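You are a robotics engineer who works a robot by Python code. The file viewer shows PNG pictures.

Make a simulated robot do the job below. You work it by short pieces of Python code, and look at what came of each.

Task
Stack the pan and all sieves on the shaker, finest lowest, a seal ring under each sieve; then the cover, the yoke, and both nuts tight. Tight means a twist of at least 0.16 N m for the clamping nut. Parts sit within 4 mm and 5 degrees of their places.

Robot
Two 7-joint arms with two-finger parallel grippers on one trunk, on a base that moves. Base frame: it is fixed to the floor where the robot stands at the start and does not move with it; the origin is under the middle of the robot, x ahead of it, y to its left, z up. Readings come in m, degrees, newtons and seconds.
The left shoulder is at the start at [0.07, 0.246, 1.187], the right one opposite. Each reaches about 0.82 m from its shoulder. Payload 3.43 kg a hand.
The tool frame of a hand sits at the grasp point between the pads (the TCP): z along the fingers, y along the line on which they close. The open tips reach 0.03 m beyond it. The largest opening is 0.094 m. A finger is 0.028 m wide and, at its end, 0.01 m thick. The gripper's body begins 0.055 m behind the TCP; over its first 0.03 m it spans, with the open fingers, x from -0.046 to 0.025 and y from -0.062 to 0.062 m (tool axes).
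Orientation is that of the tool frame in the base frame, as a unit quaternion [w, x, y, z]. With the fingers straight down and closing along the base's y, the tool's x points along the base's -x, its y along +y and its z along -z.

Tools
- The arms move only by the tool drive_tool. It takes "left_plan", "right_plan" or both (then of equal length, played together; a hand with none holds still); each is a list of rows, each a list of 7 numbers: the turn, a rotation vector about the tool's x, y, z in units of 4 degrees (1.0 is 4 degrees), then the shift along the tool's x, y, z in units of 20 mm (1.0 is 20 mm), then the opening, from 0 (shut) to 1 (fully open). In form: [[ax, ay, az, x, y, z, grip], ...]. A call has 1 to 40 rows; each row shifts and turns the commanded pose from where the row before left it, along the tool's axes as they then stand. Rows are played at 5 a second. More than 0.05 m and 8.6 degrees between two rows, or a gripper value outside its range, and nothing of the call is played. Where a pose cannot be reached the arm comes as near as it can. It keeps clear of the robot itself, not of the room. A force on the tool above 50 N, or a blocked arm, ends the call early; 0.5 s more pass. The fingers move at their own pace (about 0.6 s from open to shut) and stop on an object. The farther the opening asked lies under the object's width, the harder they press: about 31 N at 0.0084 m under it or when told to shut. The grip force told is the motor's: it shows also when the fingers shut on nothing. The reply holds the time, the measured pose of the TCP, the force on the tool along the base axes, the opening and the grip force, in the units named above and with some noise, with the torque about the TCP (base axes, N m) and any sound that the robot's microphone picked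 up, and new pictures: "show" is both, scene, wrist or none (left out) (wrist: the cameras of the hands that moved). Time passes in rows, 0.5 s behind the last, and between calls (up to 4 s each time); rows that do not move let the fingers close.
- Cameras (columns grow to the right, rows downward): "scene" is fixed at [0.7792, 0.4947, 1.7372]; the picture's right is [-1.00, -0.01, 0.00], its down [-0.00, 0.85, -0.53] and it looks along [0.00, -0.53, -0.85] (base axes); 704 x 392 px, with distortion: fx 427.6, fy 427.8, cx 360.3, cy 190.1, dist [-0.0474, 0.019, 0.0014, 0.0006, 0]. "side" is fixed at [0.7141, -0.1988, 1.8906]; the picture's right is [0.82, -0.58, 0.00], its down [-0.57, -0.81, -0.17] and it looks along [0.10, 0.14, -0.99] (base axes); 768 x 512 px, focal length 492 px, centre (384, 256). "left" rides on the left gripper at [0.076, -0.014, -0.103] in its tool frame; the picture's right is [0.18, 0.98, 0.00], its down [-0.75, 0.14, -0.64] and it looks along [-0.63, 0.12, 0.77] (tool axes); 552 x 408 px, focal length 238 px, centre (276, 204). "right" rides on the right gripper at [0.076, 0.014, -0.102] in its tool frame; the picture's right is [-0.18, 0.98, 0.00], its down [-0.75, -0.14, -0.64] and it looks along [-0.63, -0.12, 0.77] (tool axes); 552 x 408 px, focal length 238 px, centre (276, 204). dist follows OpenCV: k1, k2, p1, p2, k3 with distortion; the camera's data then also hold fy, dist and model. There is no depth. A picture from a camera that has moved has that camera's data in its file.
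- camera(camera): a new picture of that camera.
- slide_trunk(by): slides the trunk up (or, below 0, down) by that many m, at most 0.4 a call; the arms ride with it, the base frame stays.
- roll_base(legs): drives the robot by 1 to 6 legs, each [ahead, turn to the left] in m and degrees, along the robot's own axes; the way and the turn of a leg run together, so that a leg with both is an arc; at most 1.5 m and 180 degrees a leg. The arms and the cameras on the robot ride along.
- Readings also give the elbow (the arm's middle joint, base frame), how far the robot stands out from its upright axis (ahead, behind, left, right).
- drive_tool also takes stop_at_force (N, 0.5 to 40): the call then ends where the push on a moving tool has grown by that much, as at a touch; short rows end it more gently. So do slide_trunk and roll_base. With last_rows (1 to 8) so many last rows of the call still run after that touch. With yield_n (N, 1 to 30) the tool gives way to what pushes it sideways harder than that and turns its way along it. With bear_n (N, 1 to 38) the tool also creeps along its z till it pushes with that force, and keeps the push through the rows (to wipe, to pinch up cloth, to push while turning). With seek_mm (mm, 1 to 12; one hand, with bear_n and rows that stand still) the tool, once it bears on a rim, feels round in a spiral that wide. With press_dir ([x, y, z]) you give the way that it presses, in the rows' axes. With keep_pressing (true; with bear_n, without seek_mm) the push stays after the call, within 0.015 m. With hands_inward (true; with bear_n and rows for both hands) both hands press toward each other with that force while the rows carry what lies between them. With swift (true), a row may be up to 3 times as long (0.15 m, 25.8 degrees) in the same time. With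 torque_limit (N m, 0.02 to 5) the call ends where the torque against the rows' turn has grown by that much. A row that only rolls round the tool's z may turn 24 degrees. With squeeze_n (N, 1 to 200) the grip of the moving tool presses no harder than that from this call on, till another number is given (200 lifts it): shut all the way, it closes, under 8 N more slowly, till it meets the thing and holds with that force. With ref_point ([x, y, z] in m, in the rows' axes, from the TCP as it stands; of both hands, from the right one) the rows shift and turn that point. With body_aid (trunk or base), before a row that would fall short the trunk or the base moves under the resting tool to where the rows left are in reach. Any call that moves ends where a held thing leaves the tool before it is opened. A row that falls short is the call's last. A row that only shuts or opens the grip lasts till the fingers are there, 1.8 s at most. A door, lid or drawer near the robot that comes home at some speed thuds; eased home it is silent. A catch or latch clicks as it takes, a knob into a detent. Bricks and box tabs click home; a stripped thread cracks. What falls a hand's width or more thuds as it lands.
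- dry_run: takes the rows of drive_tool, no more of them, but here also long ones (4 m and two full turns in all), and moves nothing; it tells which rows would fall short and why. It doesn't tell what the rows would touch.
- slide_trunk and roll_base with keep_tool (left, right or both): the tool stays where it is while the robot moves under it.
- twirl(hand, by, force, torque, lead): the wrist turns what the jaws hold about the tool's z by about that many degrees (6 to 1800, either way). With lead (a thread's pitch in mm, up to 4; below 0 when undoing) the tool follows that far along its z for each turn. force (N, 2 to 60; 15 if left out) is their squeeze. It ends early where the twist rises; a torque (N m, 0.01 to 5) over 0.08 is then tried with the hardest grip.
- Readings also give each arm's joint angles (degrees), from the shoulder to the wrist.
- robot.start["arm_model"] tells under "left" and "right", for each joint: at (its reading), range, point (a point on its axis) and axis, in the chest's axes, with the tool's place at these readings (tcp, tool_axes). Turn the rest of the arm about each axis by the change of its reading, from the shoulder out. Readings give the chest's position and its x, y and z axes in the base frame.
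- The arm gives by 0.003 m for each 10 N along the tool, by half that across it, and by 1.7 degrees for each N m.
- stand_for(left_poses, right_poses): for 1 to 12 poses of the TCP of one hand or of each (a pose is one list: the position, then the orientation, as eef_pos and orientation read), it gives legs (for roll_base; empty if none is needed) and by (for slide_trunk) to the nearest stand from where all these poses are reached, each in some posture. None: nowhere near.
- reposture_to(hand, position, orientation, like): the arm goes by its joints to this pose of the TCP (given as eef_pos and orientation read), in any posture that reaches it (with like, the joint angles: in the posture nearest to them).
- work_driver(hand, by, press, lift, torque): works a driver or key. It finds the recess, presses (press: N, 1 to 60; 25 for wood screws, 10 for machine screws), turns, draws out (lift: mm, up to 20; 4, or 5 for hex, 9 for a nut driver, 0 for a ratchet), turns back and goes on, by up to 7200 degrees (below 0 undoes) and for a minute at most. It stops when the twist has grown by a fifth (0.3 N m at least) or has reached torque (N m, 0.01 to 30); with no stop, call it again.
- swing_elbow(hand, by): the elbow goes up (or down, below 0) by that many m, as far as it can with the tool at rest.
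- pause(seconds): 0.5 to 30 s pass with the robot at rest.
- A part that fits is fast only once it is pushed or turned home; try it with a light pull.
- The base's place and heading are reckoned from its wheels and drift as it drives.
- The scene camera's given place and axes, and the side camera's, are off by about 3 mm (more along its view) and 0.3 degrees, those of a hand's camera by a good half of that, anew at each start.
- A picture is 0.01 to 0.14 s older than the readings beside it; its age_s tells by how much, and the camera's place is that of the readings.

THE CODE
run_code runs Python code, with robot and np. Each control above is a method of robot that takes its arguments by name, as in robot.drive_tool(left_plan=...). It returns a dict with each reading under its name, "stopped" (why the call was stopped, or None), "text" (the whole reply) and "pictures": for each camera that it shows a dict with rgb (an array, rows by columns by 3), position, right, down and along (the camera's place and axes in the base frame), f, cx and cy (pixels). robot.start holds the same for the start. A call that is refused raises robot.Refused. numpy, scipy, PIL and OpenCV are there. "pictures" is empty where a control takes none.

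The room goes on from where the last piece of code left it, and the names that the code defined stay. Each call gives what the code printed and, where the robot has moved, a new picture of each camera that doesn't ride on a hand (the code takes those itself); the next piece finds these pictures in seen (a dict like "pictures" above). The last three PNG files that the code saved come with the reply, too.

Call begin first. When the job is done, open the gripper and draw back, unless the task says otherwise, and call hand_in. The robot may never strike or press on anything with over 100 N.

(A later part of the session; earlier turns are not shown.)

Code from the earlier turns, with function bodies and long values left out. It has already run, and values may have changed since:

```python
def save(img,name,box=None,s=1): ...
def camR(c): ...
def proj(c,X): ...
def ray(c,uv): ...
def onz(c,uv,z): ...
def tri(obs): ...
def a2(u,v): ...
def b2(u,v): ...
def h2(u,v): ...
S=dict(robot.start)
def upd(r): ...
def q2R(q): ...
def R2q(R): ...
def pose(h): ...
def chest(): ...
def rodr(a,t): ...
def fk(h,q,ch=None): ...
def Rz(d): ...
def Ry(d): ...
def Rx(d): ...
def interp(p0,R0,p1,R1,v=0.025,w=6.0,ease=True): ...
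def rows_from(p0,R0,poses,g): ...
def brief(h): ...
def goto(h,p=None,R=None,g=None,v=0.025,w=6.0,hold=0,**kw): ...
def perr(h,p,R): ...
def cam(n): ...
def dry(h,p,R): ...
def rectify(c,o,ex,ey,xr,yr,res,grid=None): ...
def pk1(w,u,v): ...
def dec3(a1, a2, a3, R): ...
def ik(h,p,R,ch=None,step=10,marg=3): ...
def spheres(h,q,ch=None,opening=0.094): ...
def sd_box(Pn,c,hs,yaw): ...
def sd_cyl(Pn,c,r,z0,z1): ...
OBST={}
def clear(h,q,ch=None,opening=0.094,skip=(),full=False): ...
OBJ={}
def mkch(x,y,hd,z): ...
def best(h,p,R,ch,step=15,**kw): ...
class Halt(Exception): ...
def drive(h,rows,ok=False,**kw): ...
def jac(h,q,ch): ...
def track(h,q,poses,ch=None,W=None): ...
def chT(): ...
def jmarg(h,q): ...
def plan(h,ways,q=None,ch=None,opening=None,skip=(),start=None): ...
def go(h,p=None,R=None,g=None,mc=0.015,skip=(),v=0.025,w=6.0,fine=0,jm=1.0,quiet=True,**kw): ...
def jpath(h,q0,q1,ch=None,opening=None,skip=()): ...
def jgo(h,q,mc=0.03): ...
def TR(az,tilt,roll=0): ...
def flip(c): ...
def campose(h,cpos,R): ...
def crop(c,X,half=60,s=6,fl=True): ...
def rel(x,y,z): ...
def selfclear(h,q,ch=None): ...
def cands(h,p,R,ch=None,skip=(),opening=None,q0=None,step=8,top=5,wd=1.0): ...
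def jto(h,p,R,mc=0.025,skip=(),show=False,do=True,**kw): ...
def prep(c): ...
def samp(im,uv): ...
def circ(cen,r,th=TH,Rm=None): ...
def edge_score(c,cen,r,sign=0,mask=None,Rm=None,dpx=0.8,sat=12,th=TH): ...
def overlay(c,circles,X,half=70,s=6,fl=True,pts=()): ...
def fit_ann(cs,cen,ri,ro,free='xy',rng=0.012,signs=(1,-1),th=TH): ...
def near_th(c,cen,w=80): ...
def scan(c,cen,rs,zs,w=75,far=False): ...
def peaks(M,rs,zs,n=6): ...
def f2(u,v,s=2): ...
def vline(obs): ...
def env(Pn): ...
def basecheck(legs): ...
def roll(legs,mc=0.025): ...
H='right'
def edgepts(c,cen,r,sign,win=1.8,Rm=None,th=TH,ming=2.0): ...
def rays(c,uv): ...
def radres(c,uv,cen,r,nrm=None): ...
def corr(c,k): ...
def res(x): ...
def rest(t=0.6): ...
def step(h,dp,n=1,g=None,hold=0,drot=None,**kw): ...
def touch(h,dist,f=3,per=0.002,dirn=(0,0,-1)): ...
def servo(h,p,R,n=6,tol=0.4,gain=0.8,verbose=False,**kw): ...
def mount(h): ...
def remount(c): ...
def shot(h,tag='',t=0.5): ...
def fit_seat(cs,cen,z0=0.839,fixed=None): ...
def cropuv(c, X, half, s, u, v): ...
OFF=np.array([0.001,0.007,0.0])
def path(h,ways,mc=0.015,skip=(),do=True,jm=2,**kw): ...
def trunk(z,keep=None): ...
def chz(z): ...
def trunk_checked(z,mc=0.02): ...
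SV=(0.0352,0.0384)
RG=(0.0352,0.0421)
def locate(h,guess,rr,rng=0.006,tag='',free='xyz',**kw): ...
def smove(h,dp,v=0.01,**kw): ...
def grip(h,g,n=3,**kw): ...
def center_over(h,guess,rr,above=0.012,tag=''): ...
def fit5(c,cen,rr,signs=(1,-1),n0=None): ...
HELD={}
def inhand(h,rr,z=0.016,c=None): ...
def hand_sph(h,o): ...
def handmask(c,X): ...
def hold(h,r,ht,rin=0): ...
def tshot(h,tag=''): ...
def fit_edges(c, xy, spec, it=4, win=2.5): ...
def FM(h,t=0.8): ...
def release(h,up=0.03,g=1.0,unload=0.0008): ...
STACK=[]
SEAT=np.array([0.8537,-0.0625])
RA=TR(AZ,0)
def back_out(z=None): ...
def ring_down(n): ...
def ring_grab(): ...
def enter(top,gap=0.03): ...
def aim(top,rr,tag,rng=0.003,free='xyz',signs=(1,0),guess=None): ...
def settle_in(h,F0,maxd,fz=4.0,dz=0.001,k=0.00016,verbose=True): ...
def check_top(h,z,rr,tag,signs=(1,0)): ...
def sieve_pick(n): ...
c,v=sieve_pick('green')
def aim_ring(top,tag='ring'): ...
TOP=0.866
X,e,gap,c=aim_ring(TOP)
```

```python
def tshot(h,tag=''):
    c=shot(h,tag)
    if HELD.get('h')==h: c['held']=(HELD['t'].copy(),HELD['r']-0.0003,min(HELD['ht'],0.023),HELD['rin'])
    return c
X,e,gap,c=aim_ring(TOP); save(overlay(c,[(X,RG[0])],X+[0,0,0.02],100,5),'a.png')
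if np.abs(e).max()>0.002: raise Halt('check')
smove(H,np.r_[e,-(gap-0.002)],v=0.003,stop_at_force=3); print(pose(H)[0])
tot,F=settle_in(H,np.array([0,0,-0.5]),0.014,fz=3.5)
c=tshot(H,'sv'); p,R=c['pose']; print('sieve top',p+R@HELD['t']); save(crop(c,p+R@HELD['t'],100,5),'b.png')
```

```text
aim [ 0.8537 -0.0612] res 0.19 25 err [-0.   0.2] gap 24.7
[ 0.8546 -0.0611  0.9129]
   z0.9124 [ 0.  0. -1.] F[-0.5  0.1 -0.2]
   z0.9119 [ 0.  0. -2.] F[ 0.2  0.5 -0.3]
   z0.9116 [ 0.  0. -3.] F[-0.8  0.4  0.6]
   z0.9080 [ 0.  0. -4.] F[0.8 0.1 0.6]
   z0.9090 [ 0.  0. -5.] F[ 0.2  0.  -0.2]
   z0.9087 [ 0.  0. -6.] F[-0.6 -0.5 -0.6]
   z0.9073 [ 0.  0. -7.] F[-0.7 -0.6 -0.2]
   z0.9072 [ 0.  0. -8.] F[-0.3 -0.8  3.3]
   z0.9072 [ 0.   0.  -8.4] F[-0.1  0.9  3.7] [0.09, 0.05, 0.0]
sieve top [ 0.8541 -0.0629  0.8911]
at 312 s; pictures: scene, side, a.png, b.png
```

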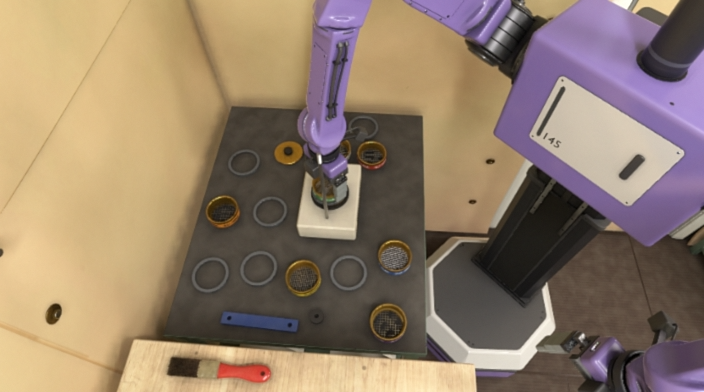

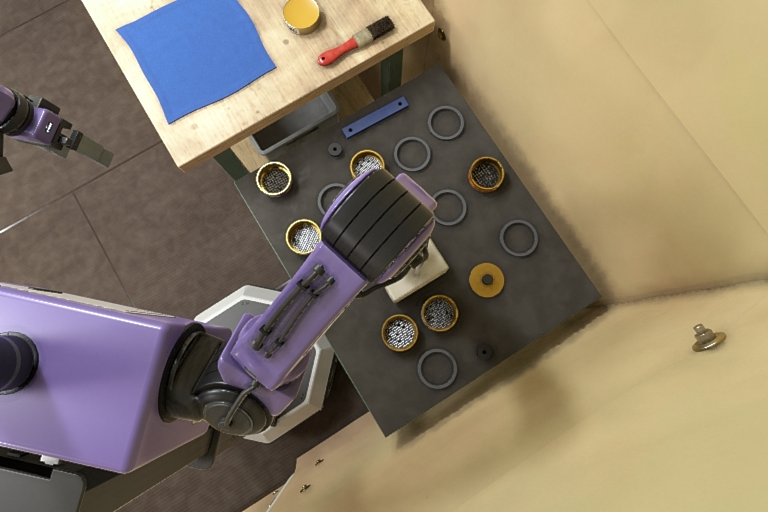

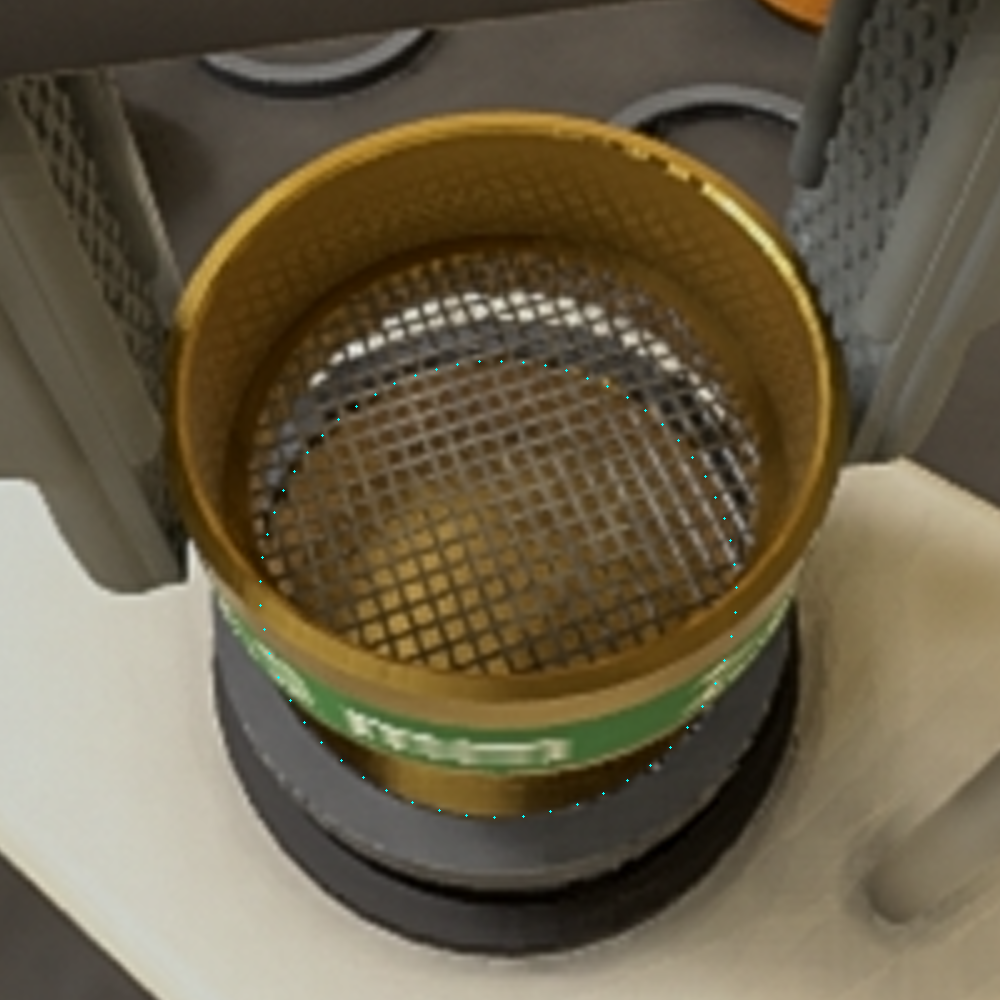

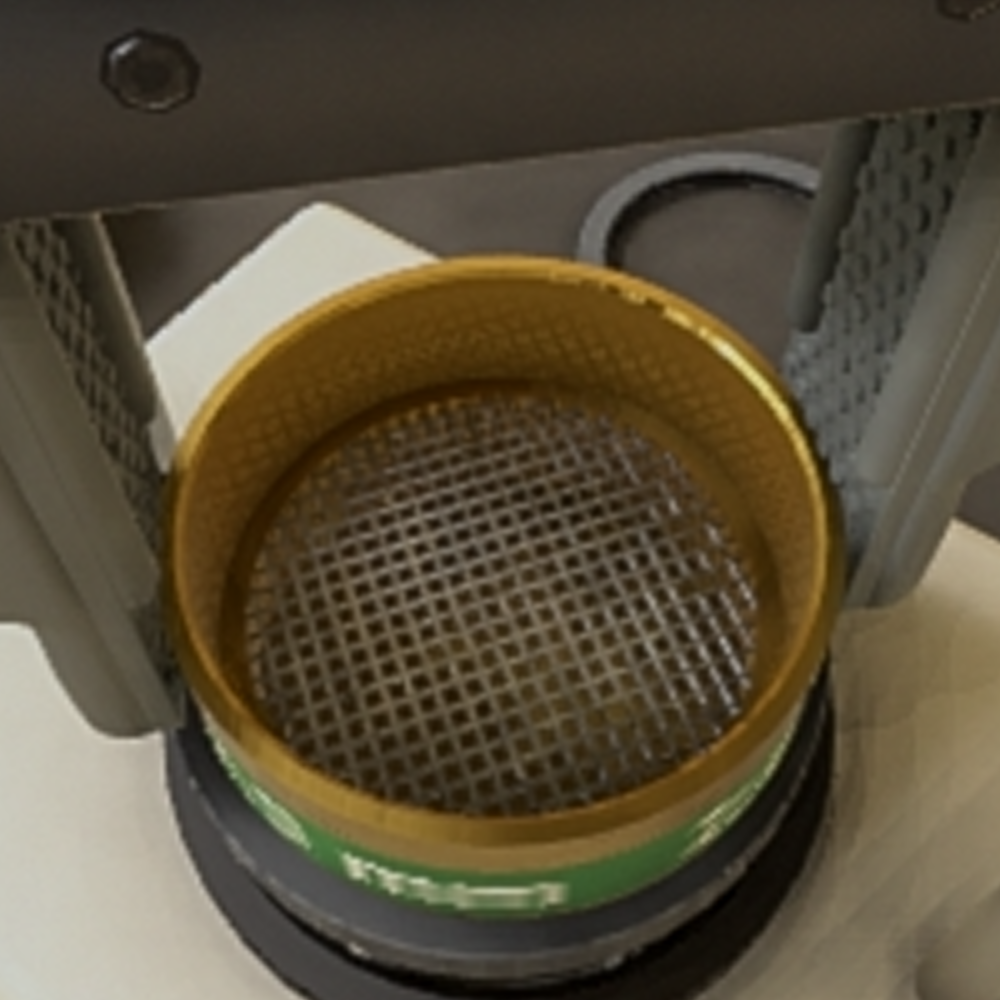

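```python
release(H,0.028); X,c=check_top(H,0.890,SV,'green'); save(overlay(c,[(X,SV[0]),(X,SV[1])],X,100,5),'a.png')
back_out(0.95)
def ring_pick(n):
    X,d,c=ring_down(n); tpre=d@c['pose'][1]; print(' pre',np.round(tpre*1000,1))
    if abs(tpre[1])>0.0025 or abs(tpre[0])>0.003 or not 0.0215<tpre[2]<0.0255: save(overlay(c,[(X,RG[0]),(X,RG[1])],X,100,5),'c.png'); raise Halt('ring not between the tips')
    step(H,[0,0,0.0006]); grip(H,0.0,6,squeeze_n=12); brief(H)
    if not 0.082<S[H+'_opening']<0.087: raise Halt('ring width')
    smove(H,[0,0,0.012],v=0.004); smove(H,[0,0,0.025],v=0.01)
    HELD['t']=np.array([tpre[0],0.0005,tpre[2]+0.0005]); hold(H,0.0423,0.007,0.035)
    c=shot(H,'inhand'); p,R=c['pose']; v=p+R@HELD['t']; print(' opening',S[H+'_opening']); return c,v
path(H,[([0.77,-0.16,0.92],TR(15,0)),([0.76,-0.26,0.89],TR(-15,0)),([0.773,-0.322,0.865],TR(-30,0)),([0.773,-0.322,0.845],TR(-30,0))],mc=0.012)
c,v=ring_pick('r1'); save(overlay(c,[(v,RG[0]),(v,RG[1])],v,100,5),'b.png')
```

```text
locate green [ 0.8539 -0.0624  0.8898] rel [ -0.    0.8 -43. ] score 0.563 240
  5dof [ 0.854  -0.0623  0.8895] tilt [-0.4 -0.6] res 0.16 221
path (0.0168, 'fing', 'rodR') jm 4 err 0.0000 [161.  59. -69. 120. -17.   0.  10.]
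 locate r1 [ 0.7692 -0.3235  0.7865] rel [ -2.6   0.4 -58.7] score 0.536 240
 locate r1 [ 0.7711 -0.3233  0.7871] rel [ -0.2   0.4 -40.1] score 0.507 240
STOPPED: stopped in row 5 (right hand): the force on the tool changed by as much as was asked; the commanded pose now lies on the row's line, as far along as the tool got
right p [ 0.7707 -0.3234  0.8094] F [0.6, 0.2, 0.4] M [-0.02, -0.03, -0.03] open 0.0937 gf 0.2 q [154.3, 64.7, -62.8, 115.3, -15.8, 3.5, 7.9] el [0.7616, -0.3092, 1.3366] stop None
 locate r1 [ 0.7706 -0.3235  0.7854] rel [ -0.1  -0.1 -24. ] score 0.502 240
 pre [ 0.1 -0.1 24. ]
right p [ 0.7719 -0.3229  0.8102] F [-0.1, -0.6, 0.2] M [-0.02, 0.0, -0.01] open 0.0851 gf 12.1 q [154.0, 64.6, -62.4, 115.2, -15.6, 3.4, 8.0] el [0.7616, -0.3092, 1.3366] stop None
 opening 0.0851
at 336 s; pictures: scene, side, a.png, b.png
```

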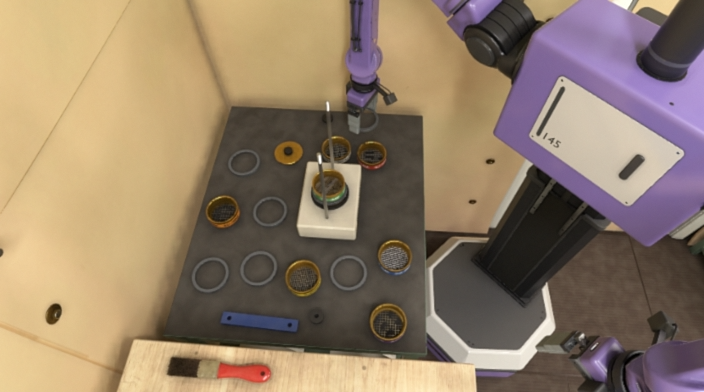

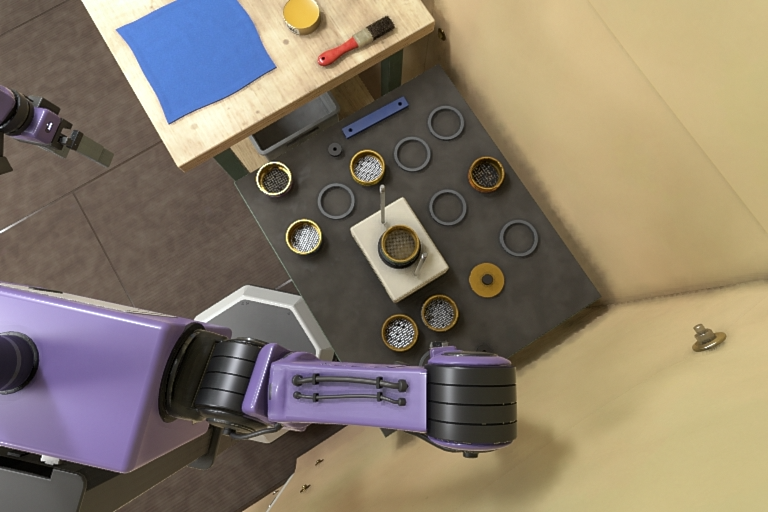

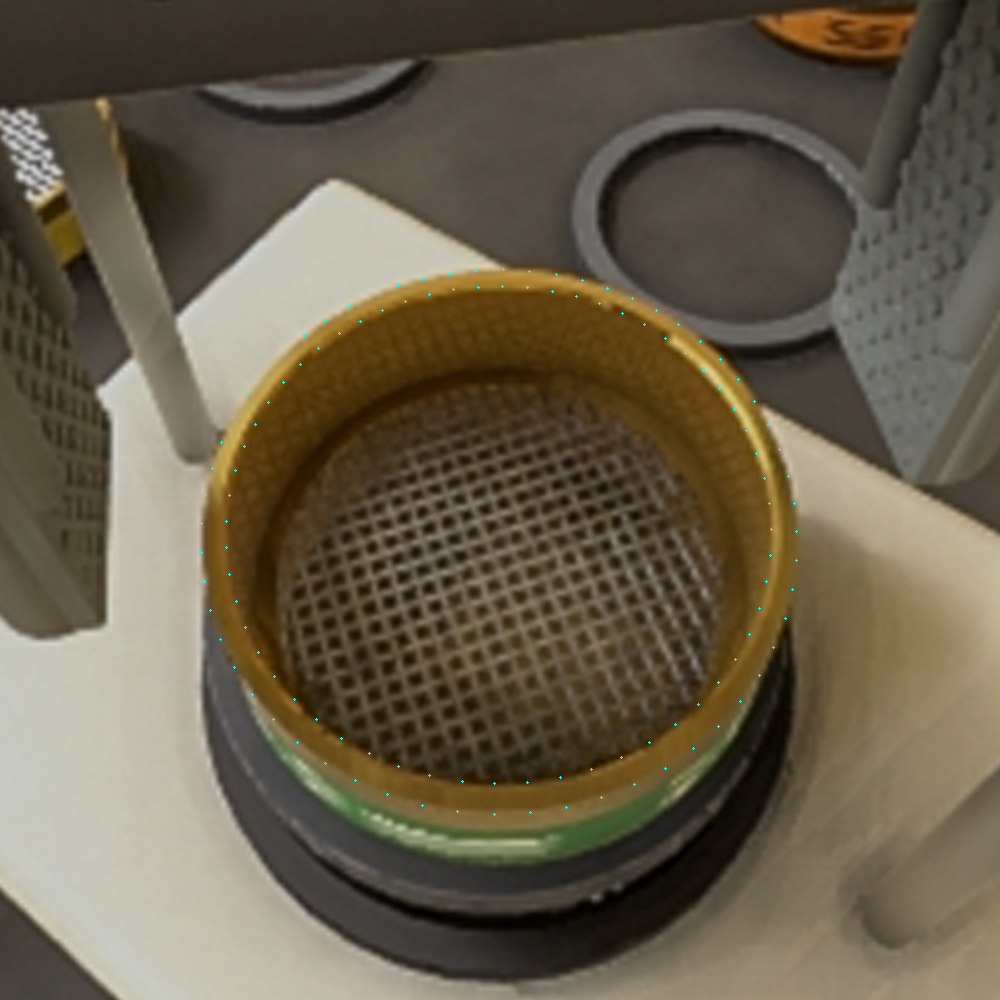

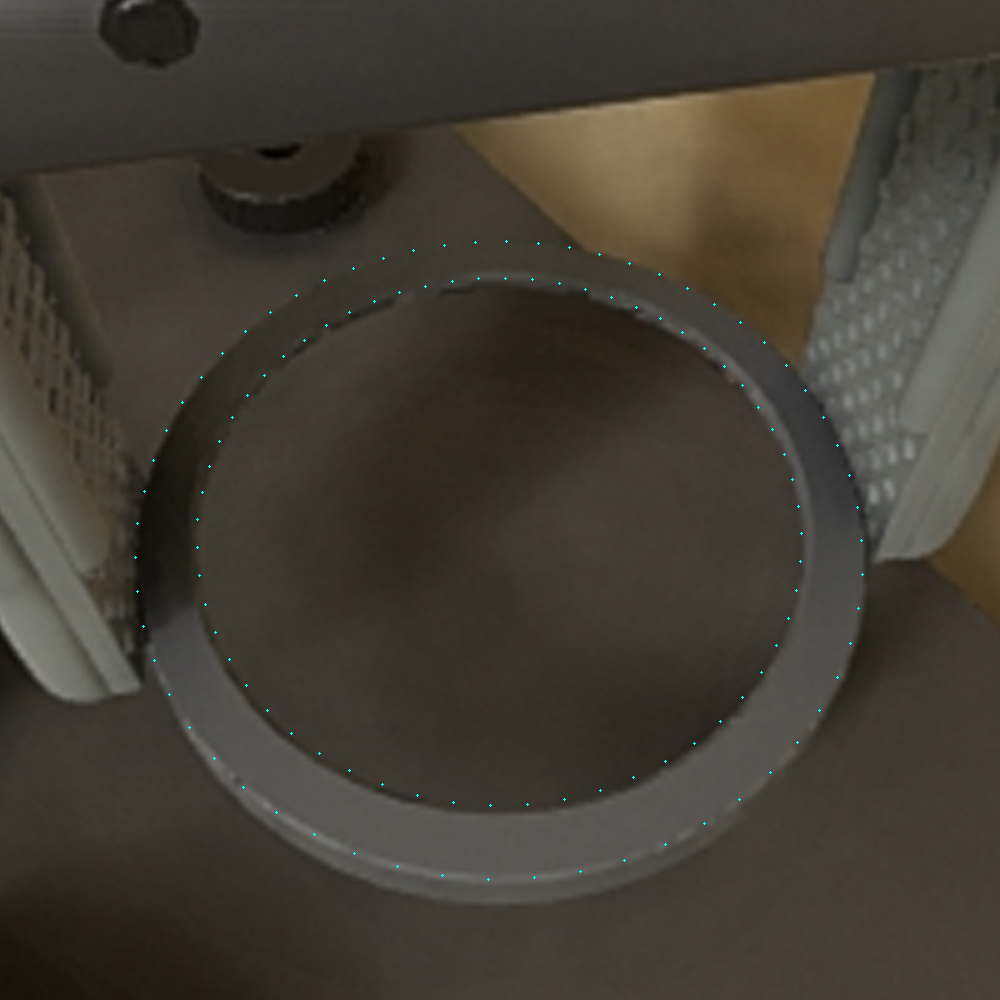

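```python
def aim_rel(gap,rr,tag):
    c=tshot(H,tag); p,R=c['pose']; hc=p+R@HELD['t']; top=hc[2]-HELD['ht']-gap
    v,s,n=fit_ann([c],np.r_[hc[:2],top],rr[0],rr[1],'xy',0.0015,signs=(1,0)); e=v[:2]-hc[:2]
    print(' aim_rel',v[:3],'score',s,n,'err',np.round(e*1000,1)); return v[:3],e,s,c
def ring_place(top,tag):
    enter(top,0.042)
    X,e,gap,s,c=aim(top,SV,tag,0.0045)
    if s<0.35 or abs(X[2]-top)>0.003: save(overlay(c,[(X,SV[0]),(X,SV[1])],X,100,5),'c.png'); raise Halt('aim')
    gap=gap+0.4*(X[2]-top)
    smove(H,np.r_[e,-(gap-0.018)],v=0.005,stop_at_force=4)
    X,e,s,c=aim_rel(0.018,SV,tag)
    if s<0.35 or np.abs(e).max()>0.0025: save(overlay(c,[(X,SV[0]),(X,SV[1])],X,100,5),'c.png'); raise Halt('aim2')
    smove(H,np.r_[0.7*e,-0.016],v=0.003,stop_at_force=3.5)
    tot,F=settle_in(H,np.array([0,0,-0.15]),0.012,fz=3.0)
    c=tshot(H,'ring'); p,R=c['pose']; v=p+R@HELD['t']; print('ring top',v,'sunk %.1f'%(-tot[2]*1000-2))
    save(overlay(c,[(v,RG[0]),(v,RG[1])],v,100,4),'a.png')
    if abs(v[2]-(top+0.002))>0.002: raise Halt('ring height')
    release(H,0.022,unload=0.001); X,c=check_top(H,top+0.002,RG,'ring',(0,0)); save(overlay(c,[(X,RG[0]),(X,RG[1])],X,100,4),'b.png')
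    return X
path(H,[([0.765,-0.26,0.90],TR(-15,0)),([0.77,-0.16,0.935],TR(15,0))],mc=0.012)
X=ring_place(0.890,'green')
```

```text
path (0.0242, 'held', 'red') jm 3 err 0.0000 [151.  27. -39. 141. -21.  -0.   2.]
 aim green [ 0.8542 -0.0621  0.8921] score 0.591 172 err [ 1.1 -1. ] gap 39.9
 aim_rel [ 0.8546 -0.0612  0.8911] score 0.553 129 err [1.3 1.4]
   z0.9217 [ 0.  0. -1.] F[0.7 0.1 0.6]
   z0.9232 [ 0.  0. -2.] F[0.8 0.4 0. ]
   z0.9220 [ 0.  0. -3.] F[-0.4  0.   0.8]
   z0.9216 [ 0.  0. -4.] F[0.  0.2 0. ]
   z0.9194 [ 0.  0. -5.] F[-0.6  0.5 -0.2]
   z0.9173 [ 0.  0. -6.] F[ 0.3 -0.1 -0.2]
   z0.9166 [ 0.  0. -7.] F[0.2 0.6 0.8]
   z0.9166 [ 0.  0. -8.] F[-1.1  0.2  1. ]
   z0.9162 [ 0.  0. -9.] F[ 0.5 -0.7  2.2]
   z0.9162 [ 0.   0.  -9.4] F[-0.6  0.5  3.2] [0.03, -0.03, -0.03]
ring top [ 0.8554 -0.0617  0.8917] sunk 7.4
 locate ring [ 0.8562 -0.0609  0.8922] rel [ -1.6   0.3 -44.9] score 0.495 240
  5dof [ 0.8562 -0.0608  0.892 ] tilt [-0.3 -0.7] res 0.17 184
at 360 s; pictures: scene, side, a.png, b.png
```

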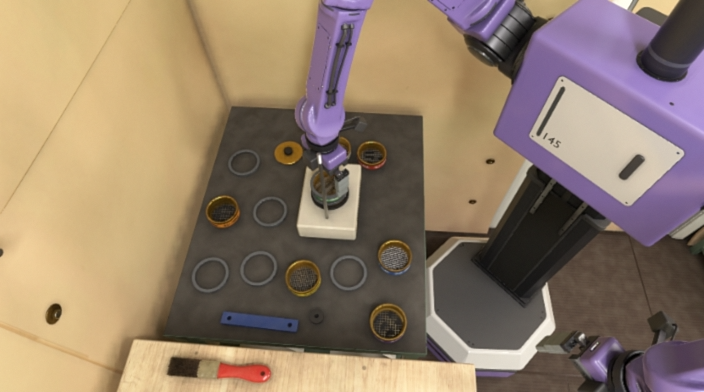

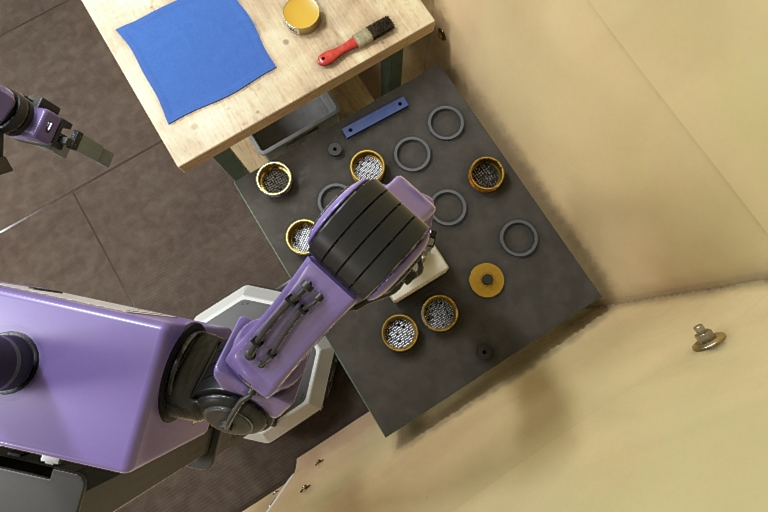

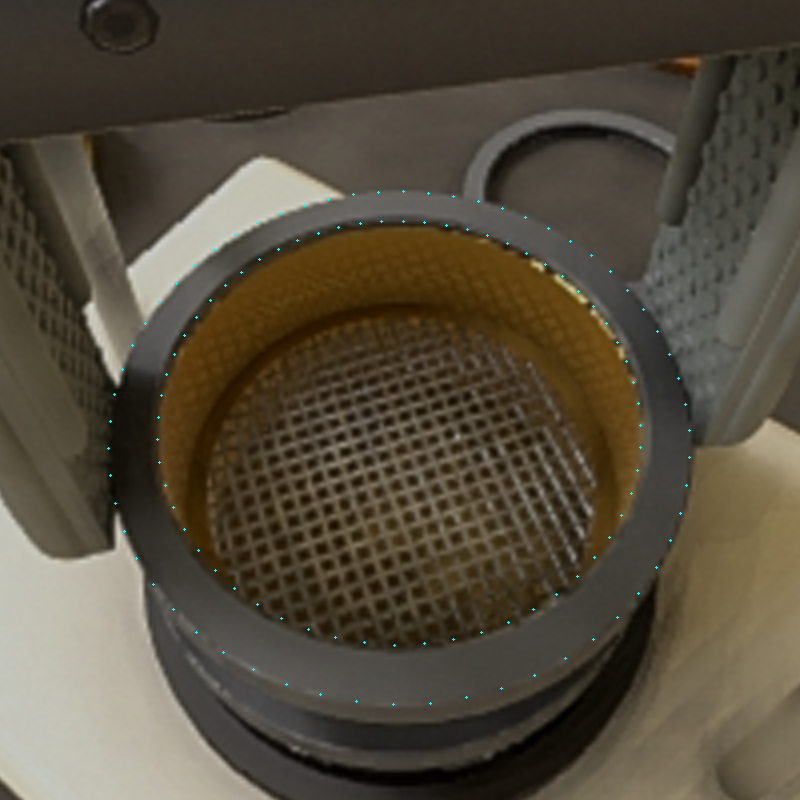

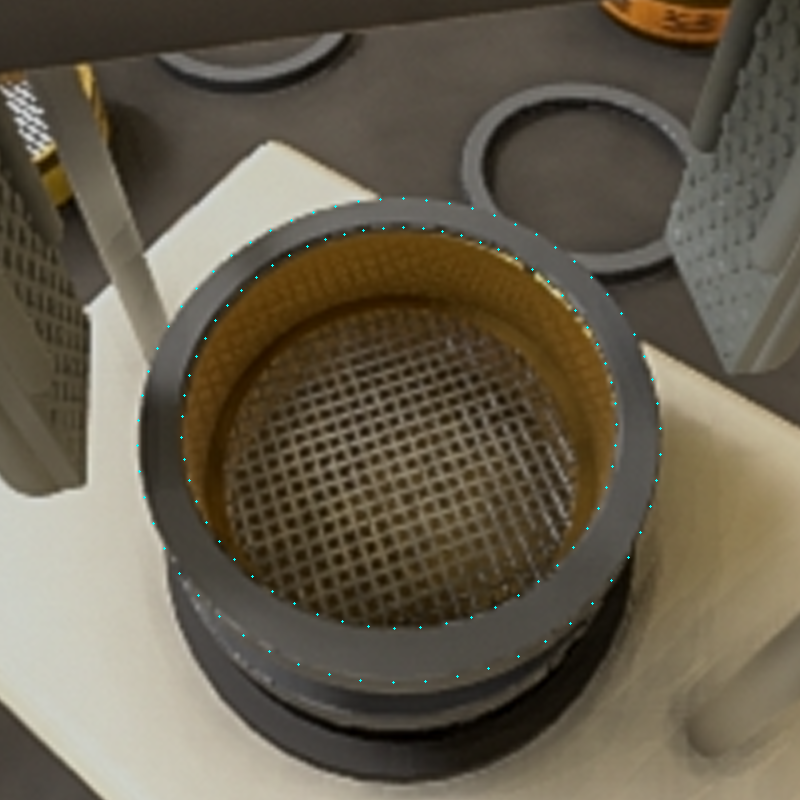

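```python
AXIS=np.array([0.8543,-0.0625]); SEAT=AXIS.copy()
def pull(xy,lim,g=1.0):
    d=g*(AXIS-xy[:2]); n=np.linalg.norm(d); return d*min(1,lim/max(n,1e-9))
def sieve_place(top,tag):
    enter(top,0.040)
    X1,e,gap,c=aim_ring(top)
    if np.abs(e).max()>0.005: save(overlay(c,[(X1,RG[0])],X1+[0,0,0.02],100,5),'c.png'); raise Halt('aim')
    smove(H,np.r_[e,-(gap-0.025)],v=0.004,stop_at_force=4)
    X,e,gap2,c=aim_ring(top); save(overlay(c,[(X,RG[0])],X+[0,0,0.02],100,4),'c.png')
    if np.abs(e).max()>0.0022: raise Halt('aim2')
    b=pull((X+X1)/2,0.0007); print(' bias',b*1000)
    smove(H,np.r_[e+b,-((gap2+0.025)/2-0.001)],v=0.003,stop_at_force=3.5)
    tot,F=settle_in(H,np.array([0,0,-0.5]),0.014,fz=3.3)
    c=tshot(H,'sv'); p,R=c['pose']; v=p+R@HELD['t']; print('sieve top',v); save(crop(c,v,100,4),'a.png')
    if abs(v[2]-(top+0.024))>0.0022: raise Halt('sieve height')
    release(H,0.028); X,c=check_top(H,top+0.024,SV,tag); save(overlay(c,[(X,SV[0]),(X,SV[1])],X,100,4),'b.png'); return X
back_out(0.95)
path(H,[([0.765,0.03,0.93],RA),([0.82,0.125,0.89],RA),([0.907,0.139,0.865],RA)],mc=0.012)
c,v=sieve_pick('yellow')
path(H,[([0.82,0.125,0.92],RA),([0.765,0.03,0.96],RA)],mc=0.012)
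X=sieve_place(0.892,'yellow')
```

```text
path (0.0167, 'tip', 'stack') jm 7 err 0.0000 [112.   9.   3.  83.  -4. -34.  13.]
 locate yellow [0.9094 0.1383 0.8121] rel [  3.1  -0.9 -54.4] score 0.575 240
 locate yellow [0.9099 0.1392 0.8112] rel [ -0.5   1.  -41.7] score 0.555 240
 locate yellow [0.9103 0.1386 0.8113] rel [ -0.5  -0.1 -42.7] score 0.584 240
 locate yellow [0.9101 0.1402 0.8104] rel [  0.6  -0.2 -15.3] score 0.556 240
right p [0.9097 0.1406 0.8261] F [0.3, -0.1, 0.4] M [0.02, -0.05, -0.02] open 0.0749 gf 17.9 q [104.9, 10.1, 4.5, 76.8, -5.6, -33.2, 13.1] el [0.775, 0.0082, 1.2976] stop None
 inhand tool [ 0.2  0.6 15.9] score 0.559 | 5dof [ 0.   0.5 15.9] tilt [0.6 0.2] res 0.20 185 open 0.0749
 pre [-0.3 -0.6 15.3]
path (0.0323, 'body', 'rodL') jm 11 err 0.0000 [145.   6.  -3. 133. -11. -14.  13.]
 aim [ 0.8539 -0.062 ] res 0.12 33 err [-0.6 -0.6] gap 39.4
Traceback (most recent call last):
  File "code59", line 10, in sieve_place
    X,e,gap2,c=aim_ring(top); save(overlay(c,[(X,RG[0])],X+[0,0,0.02],100,4),'c.png')
               ~~~~~~~~^^^^^
  File "code55", line 5, in aim_ring
    x,m,n=fit_edges(c,v[:2],[(top,RG[0],0,tn)],win=1.6); p,R=c['pose']; hc=p+R@HELD['t']; e=x-hc[:2]; gap=hc[2]-HELD['ht']-top
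          ~~~~~~~~~^^^^^^^^^^^^^^^^^^^^^^^^^^^^^^^^^^^^
  File "code42", line 8, in fit_edges
    o=least_squares(f,x,loss='soft_l1',f_scale=0.25,x_scale=0.001); x=o.x
  File "code42", line 7, in <lambda>
    f=lambda x: np.concatenate([radres(c,e,np.r_[x,z],r) for e,z,r in E if len(e)])*1000
                ~~~~~~~~~~~~~~^^^^^^^^^^^^^^^^^^^^^^^^^^^^^^^^^^^^^^^^^^^^^^^^^^^^^
ValueError: need at least one array to concatenate
at 390 s; pictures: scene, side
```

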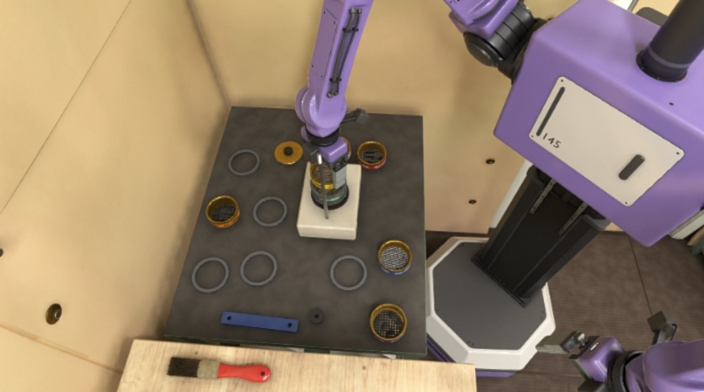

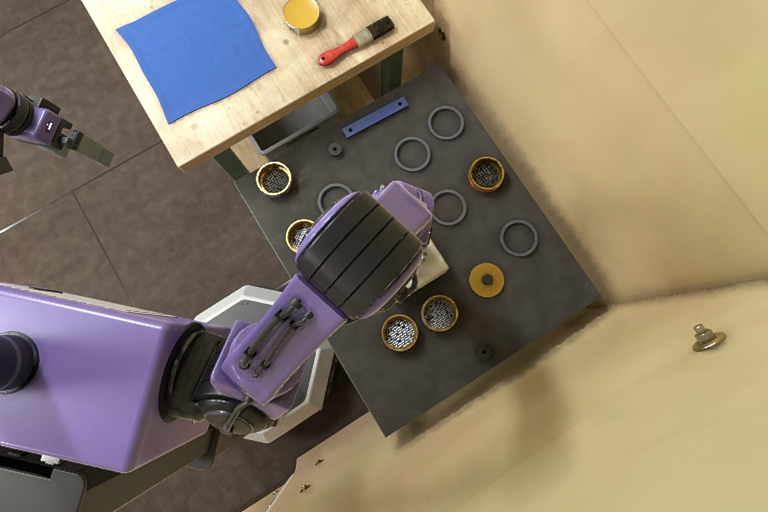

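```python
def aim_ring(top,tag='ring',seed=False):
    c=tshot(H,tag); tn=near_th(c,np.r_[SEAT,0],100); p,R=c['pose']; hc=p+R@HELD['t']
    if seed: x0=hc[:2]
    else:
        g=np.arange(-0.003,0.0031,0.00075); best=(-1,)
        for a in g:
            for b in g:
                ce=np.r_[SEAT+[a,b],top]; m=handmask(c,circ(ce,RG[0],tn))
                if m.sum()>15: best=max(best,(edge_score(c,ce,RG[0],0,m,th=tn)/m.sum(),a,b))
        x0=SEAT+best[1:]
    x,m,n=fit_edges(c,x0,[(top,RG[0],0,tn)],win=2.2); e=x-hc[:2]; gap=hc[2]-HELD['ht']-top
    print(' aim',x,'res %.2f'%m,n,'err',np.round(e*1000,1),'gap %.1f'%(gap*1000)); return np.r_[x,top],e,gap,c
def sieve_place(top,tag,X1=None):
    if X1 is None:
        enter(top,0.042)
        X1,e,gap,c=aim_ring(top)
        if np.abs(e).max()>0.005: save(overlay(c,[(X1,RG[0])],X1+[0,0,0.02],100,5),'c.png'); raise Halt('aim')
        smove(H,np.r_[e,-(gap-0.027)],v=0.004,stop_at_force=4)
    X,e,gap2,c=aim_ring(top,seed=True); save(overlay(c,[(X,RG[0])],X+[0,0,0.02],100,4),'c.png')
    if np.abs(e).max()>0.0022: raise Halt('aim2')
    b=pull((X+X1)/2,0.0007); print(' bias',b*1000)
    smove(H,np.r_[e+b,-(gap2-0.001)],v=0.003,stop_at_force=3.5)
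    tot,F=settle_in(H,np.array([0,0,-0.5]),0.014,fz=3.3)
    c=tshot(H,'sv'); p,R=c['pose']; v=p+R@HELD['t']; print('sieve top',v); save(crop(c,v,100,4),'a.png')
    if abs(v[2]-(top+0.024))>0.0022: raise Halt('sieve height')
    release(H,0.028); X,c=check_top(H,top+0.024,SV,tag); save(overlay(c,[(X,SV[0]),(X,SV[1])],X,100,4),'b.png'); return X
X=sieve_place(0.892,'yellow',X1=np.array([0.8539,-0.062,0.892]))
```

```text
aim [ 0.8534 -0.0628] res 0.14 23 err [-0.5 -0.1] gap 23.9
 bias [ 0.6271 -0.0962]
   z0.9397 [ 0.  0. -1.] F[0.  0.5 0. ]
   z0.9393 [ 0.  0. -2.] F[ 0.6  0.  -0.9]
   z0.9370 [ 0.  0. -3.] F[ 0.3  0.1 -0.9]
   z0.9366 [ 0.  0. -4.] F[-0.2 -1.   0.2]
   z0.9347 [ 0.  0. -5.] F[-0.1  0.2  0.4]
   z0.9344 [ 0.  0. -6.] F[-0.1  0.2 -0.9]
   z0.9336 [ 0.  0. -7.] F[-0.3  0.1 -0.5]
   z0.9336 [ 0.  0. -8.] F[ 0.1  0.4 -0.2]
   z0.9330 [ 0.  0. -9.] F[0.1 0.3 0.6]
   z0.9327 [  0.   0. -10.] F[0.2 0.  3. ]
   z0.9327 [  0.    0.  -10.4] F[ 0.3 -0.2  3.1]
   z0.9326 [  0.    0.  -10.8] F[0.4 1.1 6.1] [0.08, 0.18, -0.01]
sieve top [ 0.8559 -0.0605  0.9171]
 locate yellow [ 0.8542 -0.0614  0.9174] rel [  1.1  -0.2 -41.8] score 0.552 240
  5dof [ 0.8541 -0.0614  0.9172] tilt [-0.4 -0.9] res 0.18 207
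at 405 s; pictures: scene, side, c.png, a.png, b.png
```

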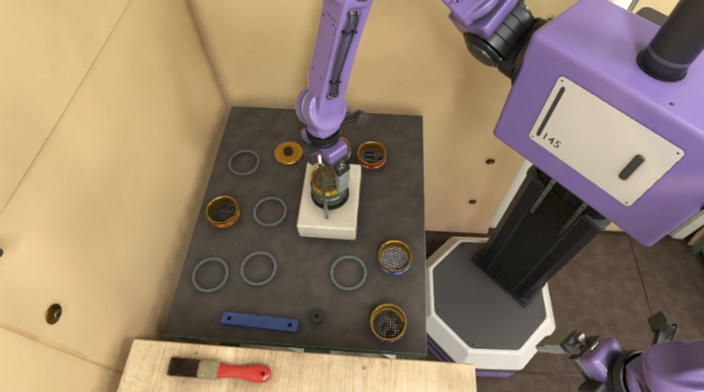

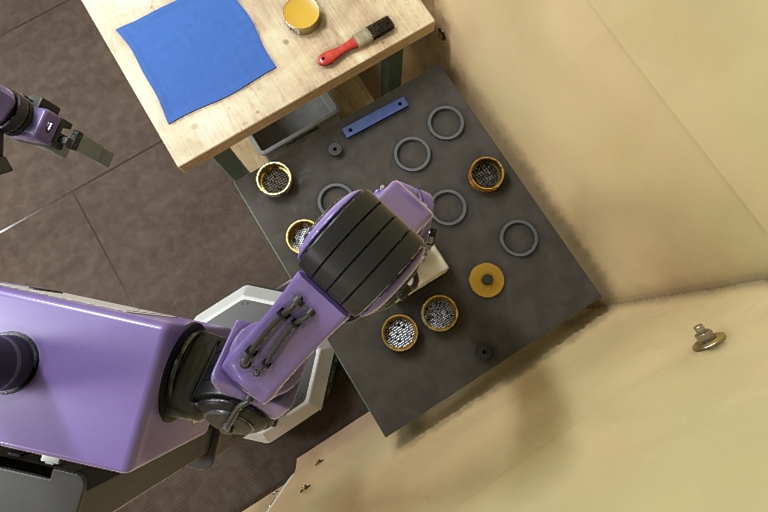

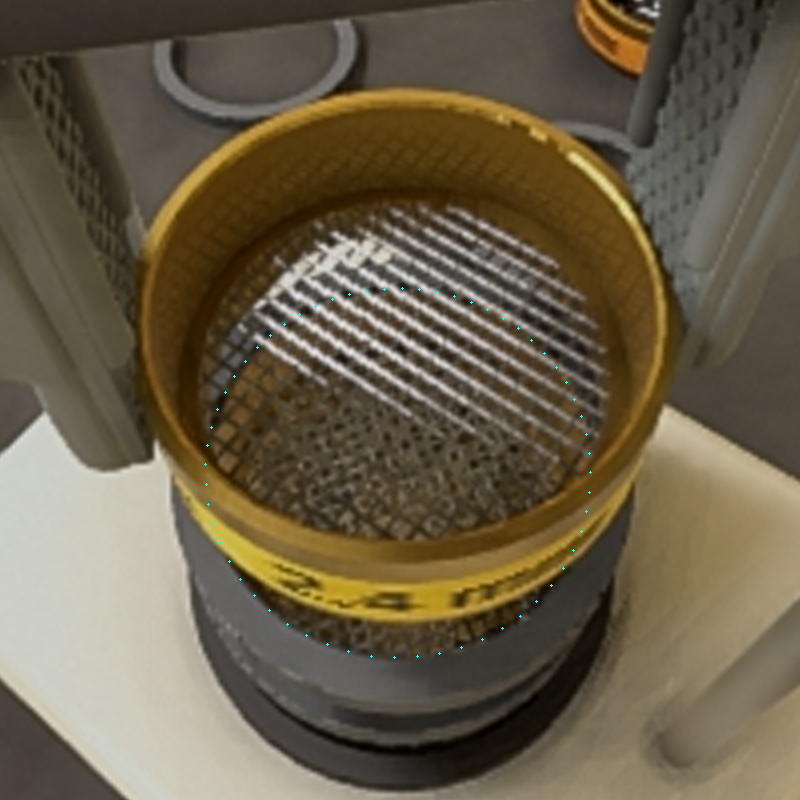

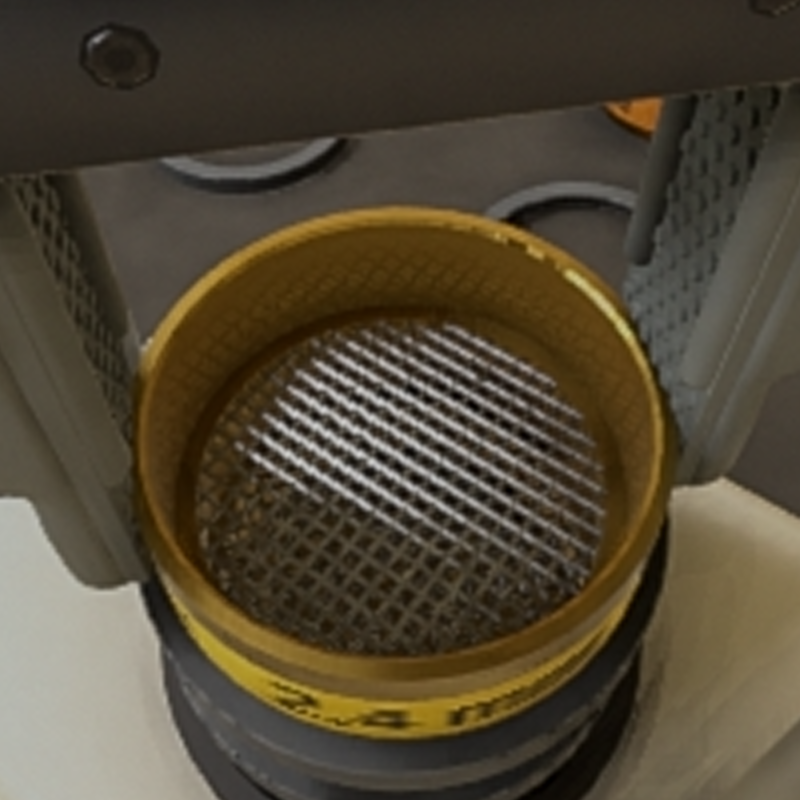

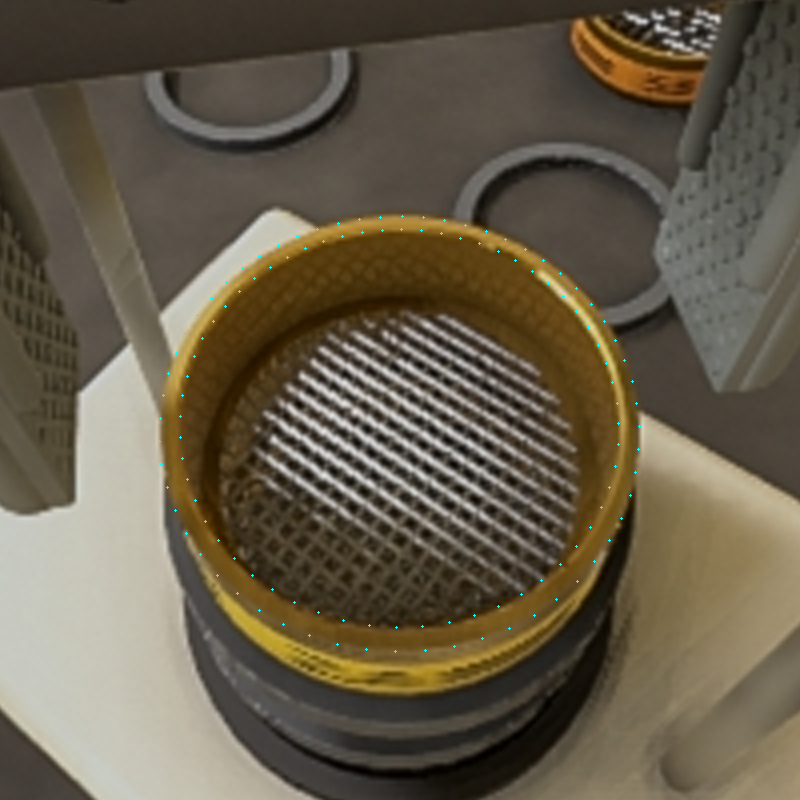

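```python
def ring_place(top,tag):
    enter(top,0.042)
    X1,e,gap,s,c=aim(top,SV,tag,0.0045)
    if s<0.35 or abs(X1[2]-top)>0.003: save(overlay(c,[(X1,SV[0]),(X1,SV[1])],X1,100,5),'c.png'); raise Halt('aim')
    gap=gap+0.5*(X1[2]-top)
    smove(H,np.r_[e,-(gap-0.018)],v=0.005,stop_at_force=4)
    X,e,s,c=aim_rel(0.018,SV,tag)
    if s<0.35 or np.abs(e).max()>0.003: save(overlay(c,[(X,SV[0]),(X,SV[1])],X,100,5),'c.png'); raise Halt('aim2')
    smove(H,np.r_[0.6*e+pull((X+X1)/2,0.0004,0.5),-0.017],v=0.003,stop_at_force=3.5)
    tot,F=settle_in(H,np.array([0,0,-0.15]),0.012,fz=3.0)
    c=tshot(H,'ring'); p,R=c['pose']; v=p+R@HELD['t']; print('ring top',v,'sunk %.1f'%(-tot[2]*1000-1))
    save(overlay(c,[(v,RG[0]),(v,RG[1])],v,100,4),'a.png')
    if abs(v[2]-(top+0.002))>0.0022: raise Halt('ring height')
    release(H,0.022,unload=0.001); X,c=check_top(H,top+0.002,RG,'ring',(0,0)); save(overlay(c,[(X,RG[0]),(X,RG[1])],X,100,4),'b.png')
    return X
back_out(0.975)
path(H,[([0.76,0.03,0.95],RA),([0.79,0.115,0.90],RA),([0.806,0.12,0.845],TR(25,0))],mc=0.012)
c,v=ring_pick('r7'); save(overlay(c,[(v,RG[0]),(v,RG[1])],v,100,4),'c.png')
path(H,[([0.79,0.115,0.91],RA),([0.76,0.03,0.97],RA)],mc=0.012)
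X=ring_place(0.9168,'yellow')
```

```text
path (0.014, 'tip', 'stack') jm 5 err 0.0000 [116.  -1.   2. 103.  -0. -16.  27.]
 locate r7 [0.8063 0.1203 0.7872] rel [  1.6  -0.2 -57.6] score 0.596 240
 locate r7 [0.8054 0.1196 0.7863] rel [ -0.3   0.5 -39.5] score 0.548 240
STOPPED: stopped in row 8 (right hand): the force on the tool changed by as much as was asked; the commanded pose now lies on the row's line, as far along as the tool got
right p [0.8065 0.1201 0.81  ] F [-0.2, 0.6, -0.4] M [-0.02, -0.02, -0.01] open 0.0937 gf 0.1 q [109.8, -1.0, 1.2, 97.8, 0.4, -13.9, 25.6] el [0.7427, 0.0482, 1.3221] stop None
 locate r7 [0.8065 0.1202 0.7861] rel [  0.    0.2 -24. ] score 0.563 240
 pre [-0.1  0.1 24. ]
right p [0.8069 0.1202 0.8099] F [-0.6, -0.6, 0.8] M [0.02, -0.04, 0.0] open 0.0848 gf 12.4 q [109.9, -0.9, 1.2, 97.9, 0.5, -14.1, 25.6] el [0.7396, 0.0466, 1.3247] stop None
 opening 0.0848
path (0.0323, 'fing', 'shaker') jm 10 err 0.0000 [148.   6.  -3. 134. -10. -15.  13.]
 aim yellow [ 0.8546 -0.061   0.9173] score 0.568 176 err [-0.3  0.5] gap 40.1
 aim_rel [ 0.8545 -0.0612  0.9173] score 0.562 124 err [0.4 1. ]
   z0.9493 [ 0.  0. -1.] F[-0.7  0.6  0.4]
   z0.9480 [ 0.  0. -2.] F[0.6 0.3 0. ]
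   z0.9472 [ 0.  0. -3.] F[ 0.5 -0.4  0.4]
   z0.9469 [ 0.  0. -4.] F[-0.1  0.9  0.2]
   z0.9467 [ 0.  0. -5.] F[0.  0.3 1.2]
   z0.9445 [ 0.  0. -6.] F[ 0.8  0.5 -1. ]
   z0.9442 [ 0.  0. -7.] F[ 0.5 -0.5  0.4]
   z0.9437 [ 0.  0. -8.] F[1.4 0.  0.4]
   z0.9435 [ 0.  0. -9.] F[ 0.6 -0.6  3.4] [0.08, 0.05, 0.01]
ring top [ 0.8547 -0.0619  0.919 ] sunk 8.0
 locate ring [ 0.8534 -0.0632  0.9192] rel [ -0.    0.3 -45.5] score 0.474 240
  5dof [ 0.8533 -0.0631  0.9187] tilt [-0.2 -1.2] res 0.14 183
at 448 s; pictures: scene, side, c.png, a.png, b.png
```

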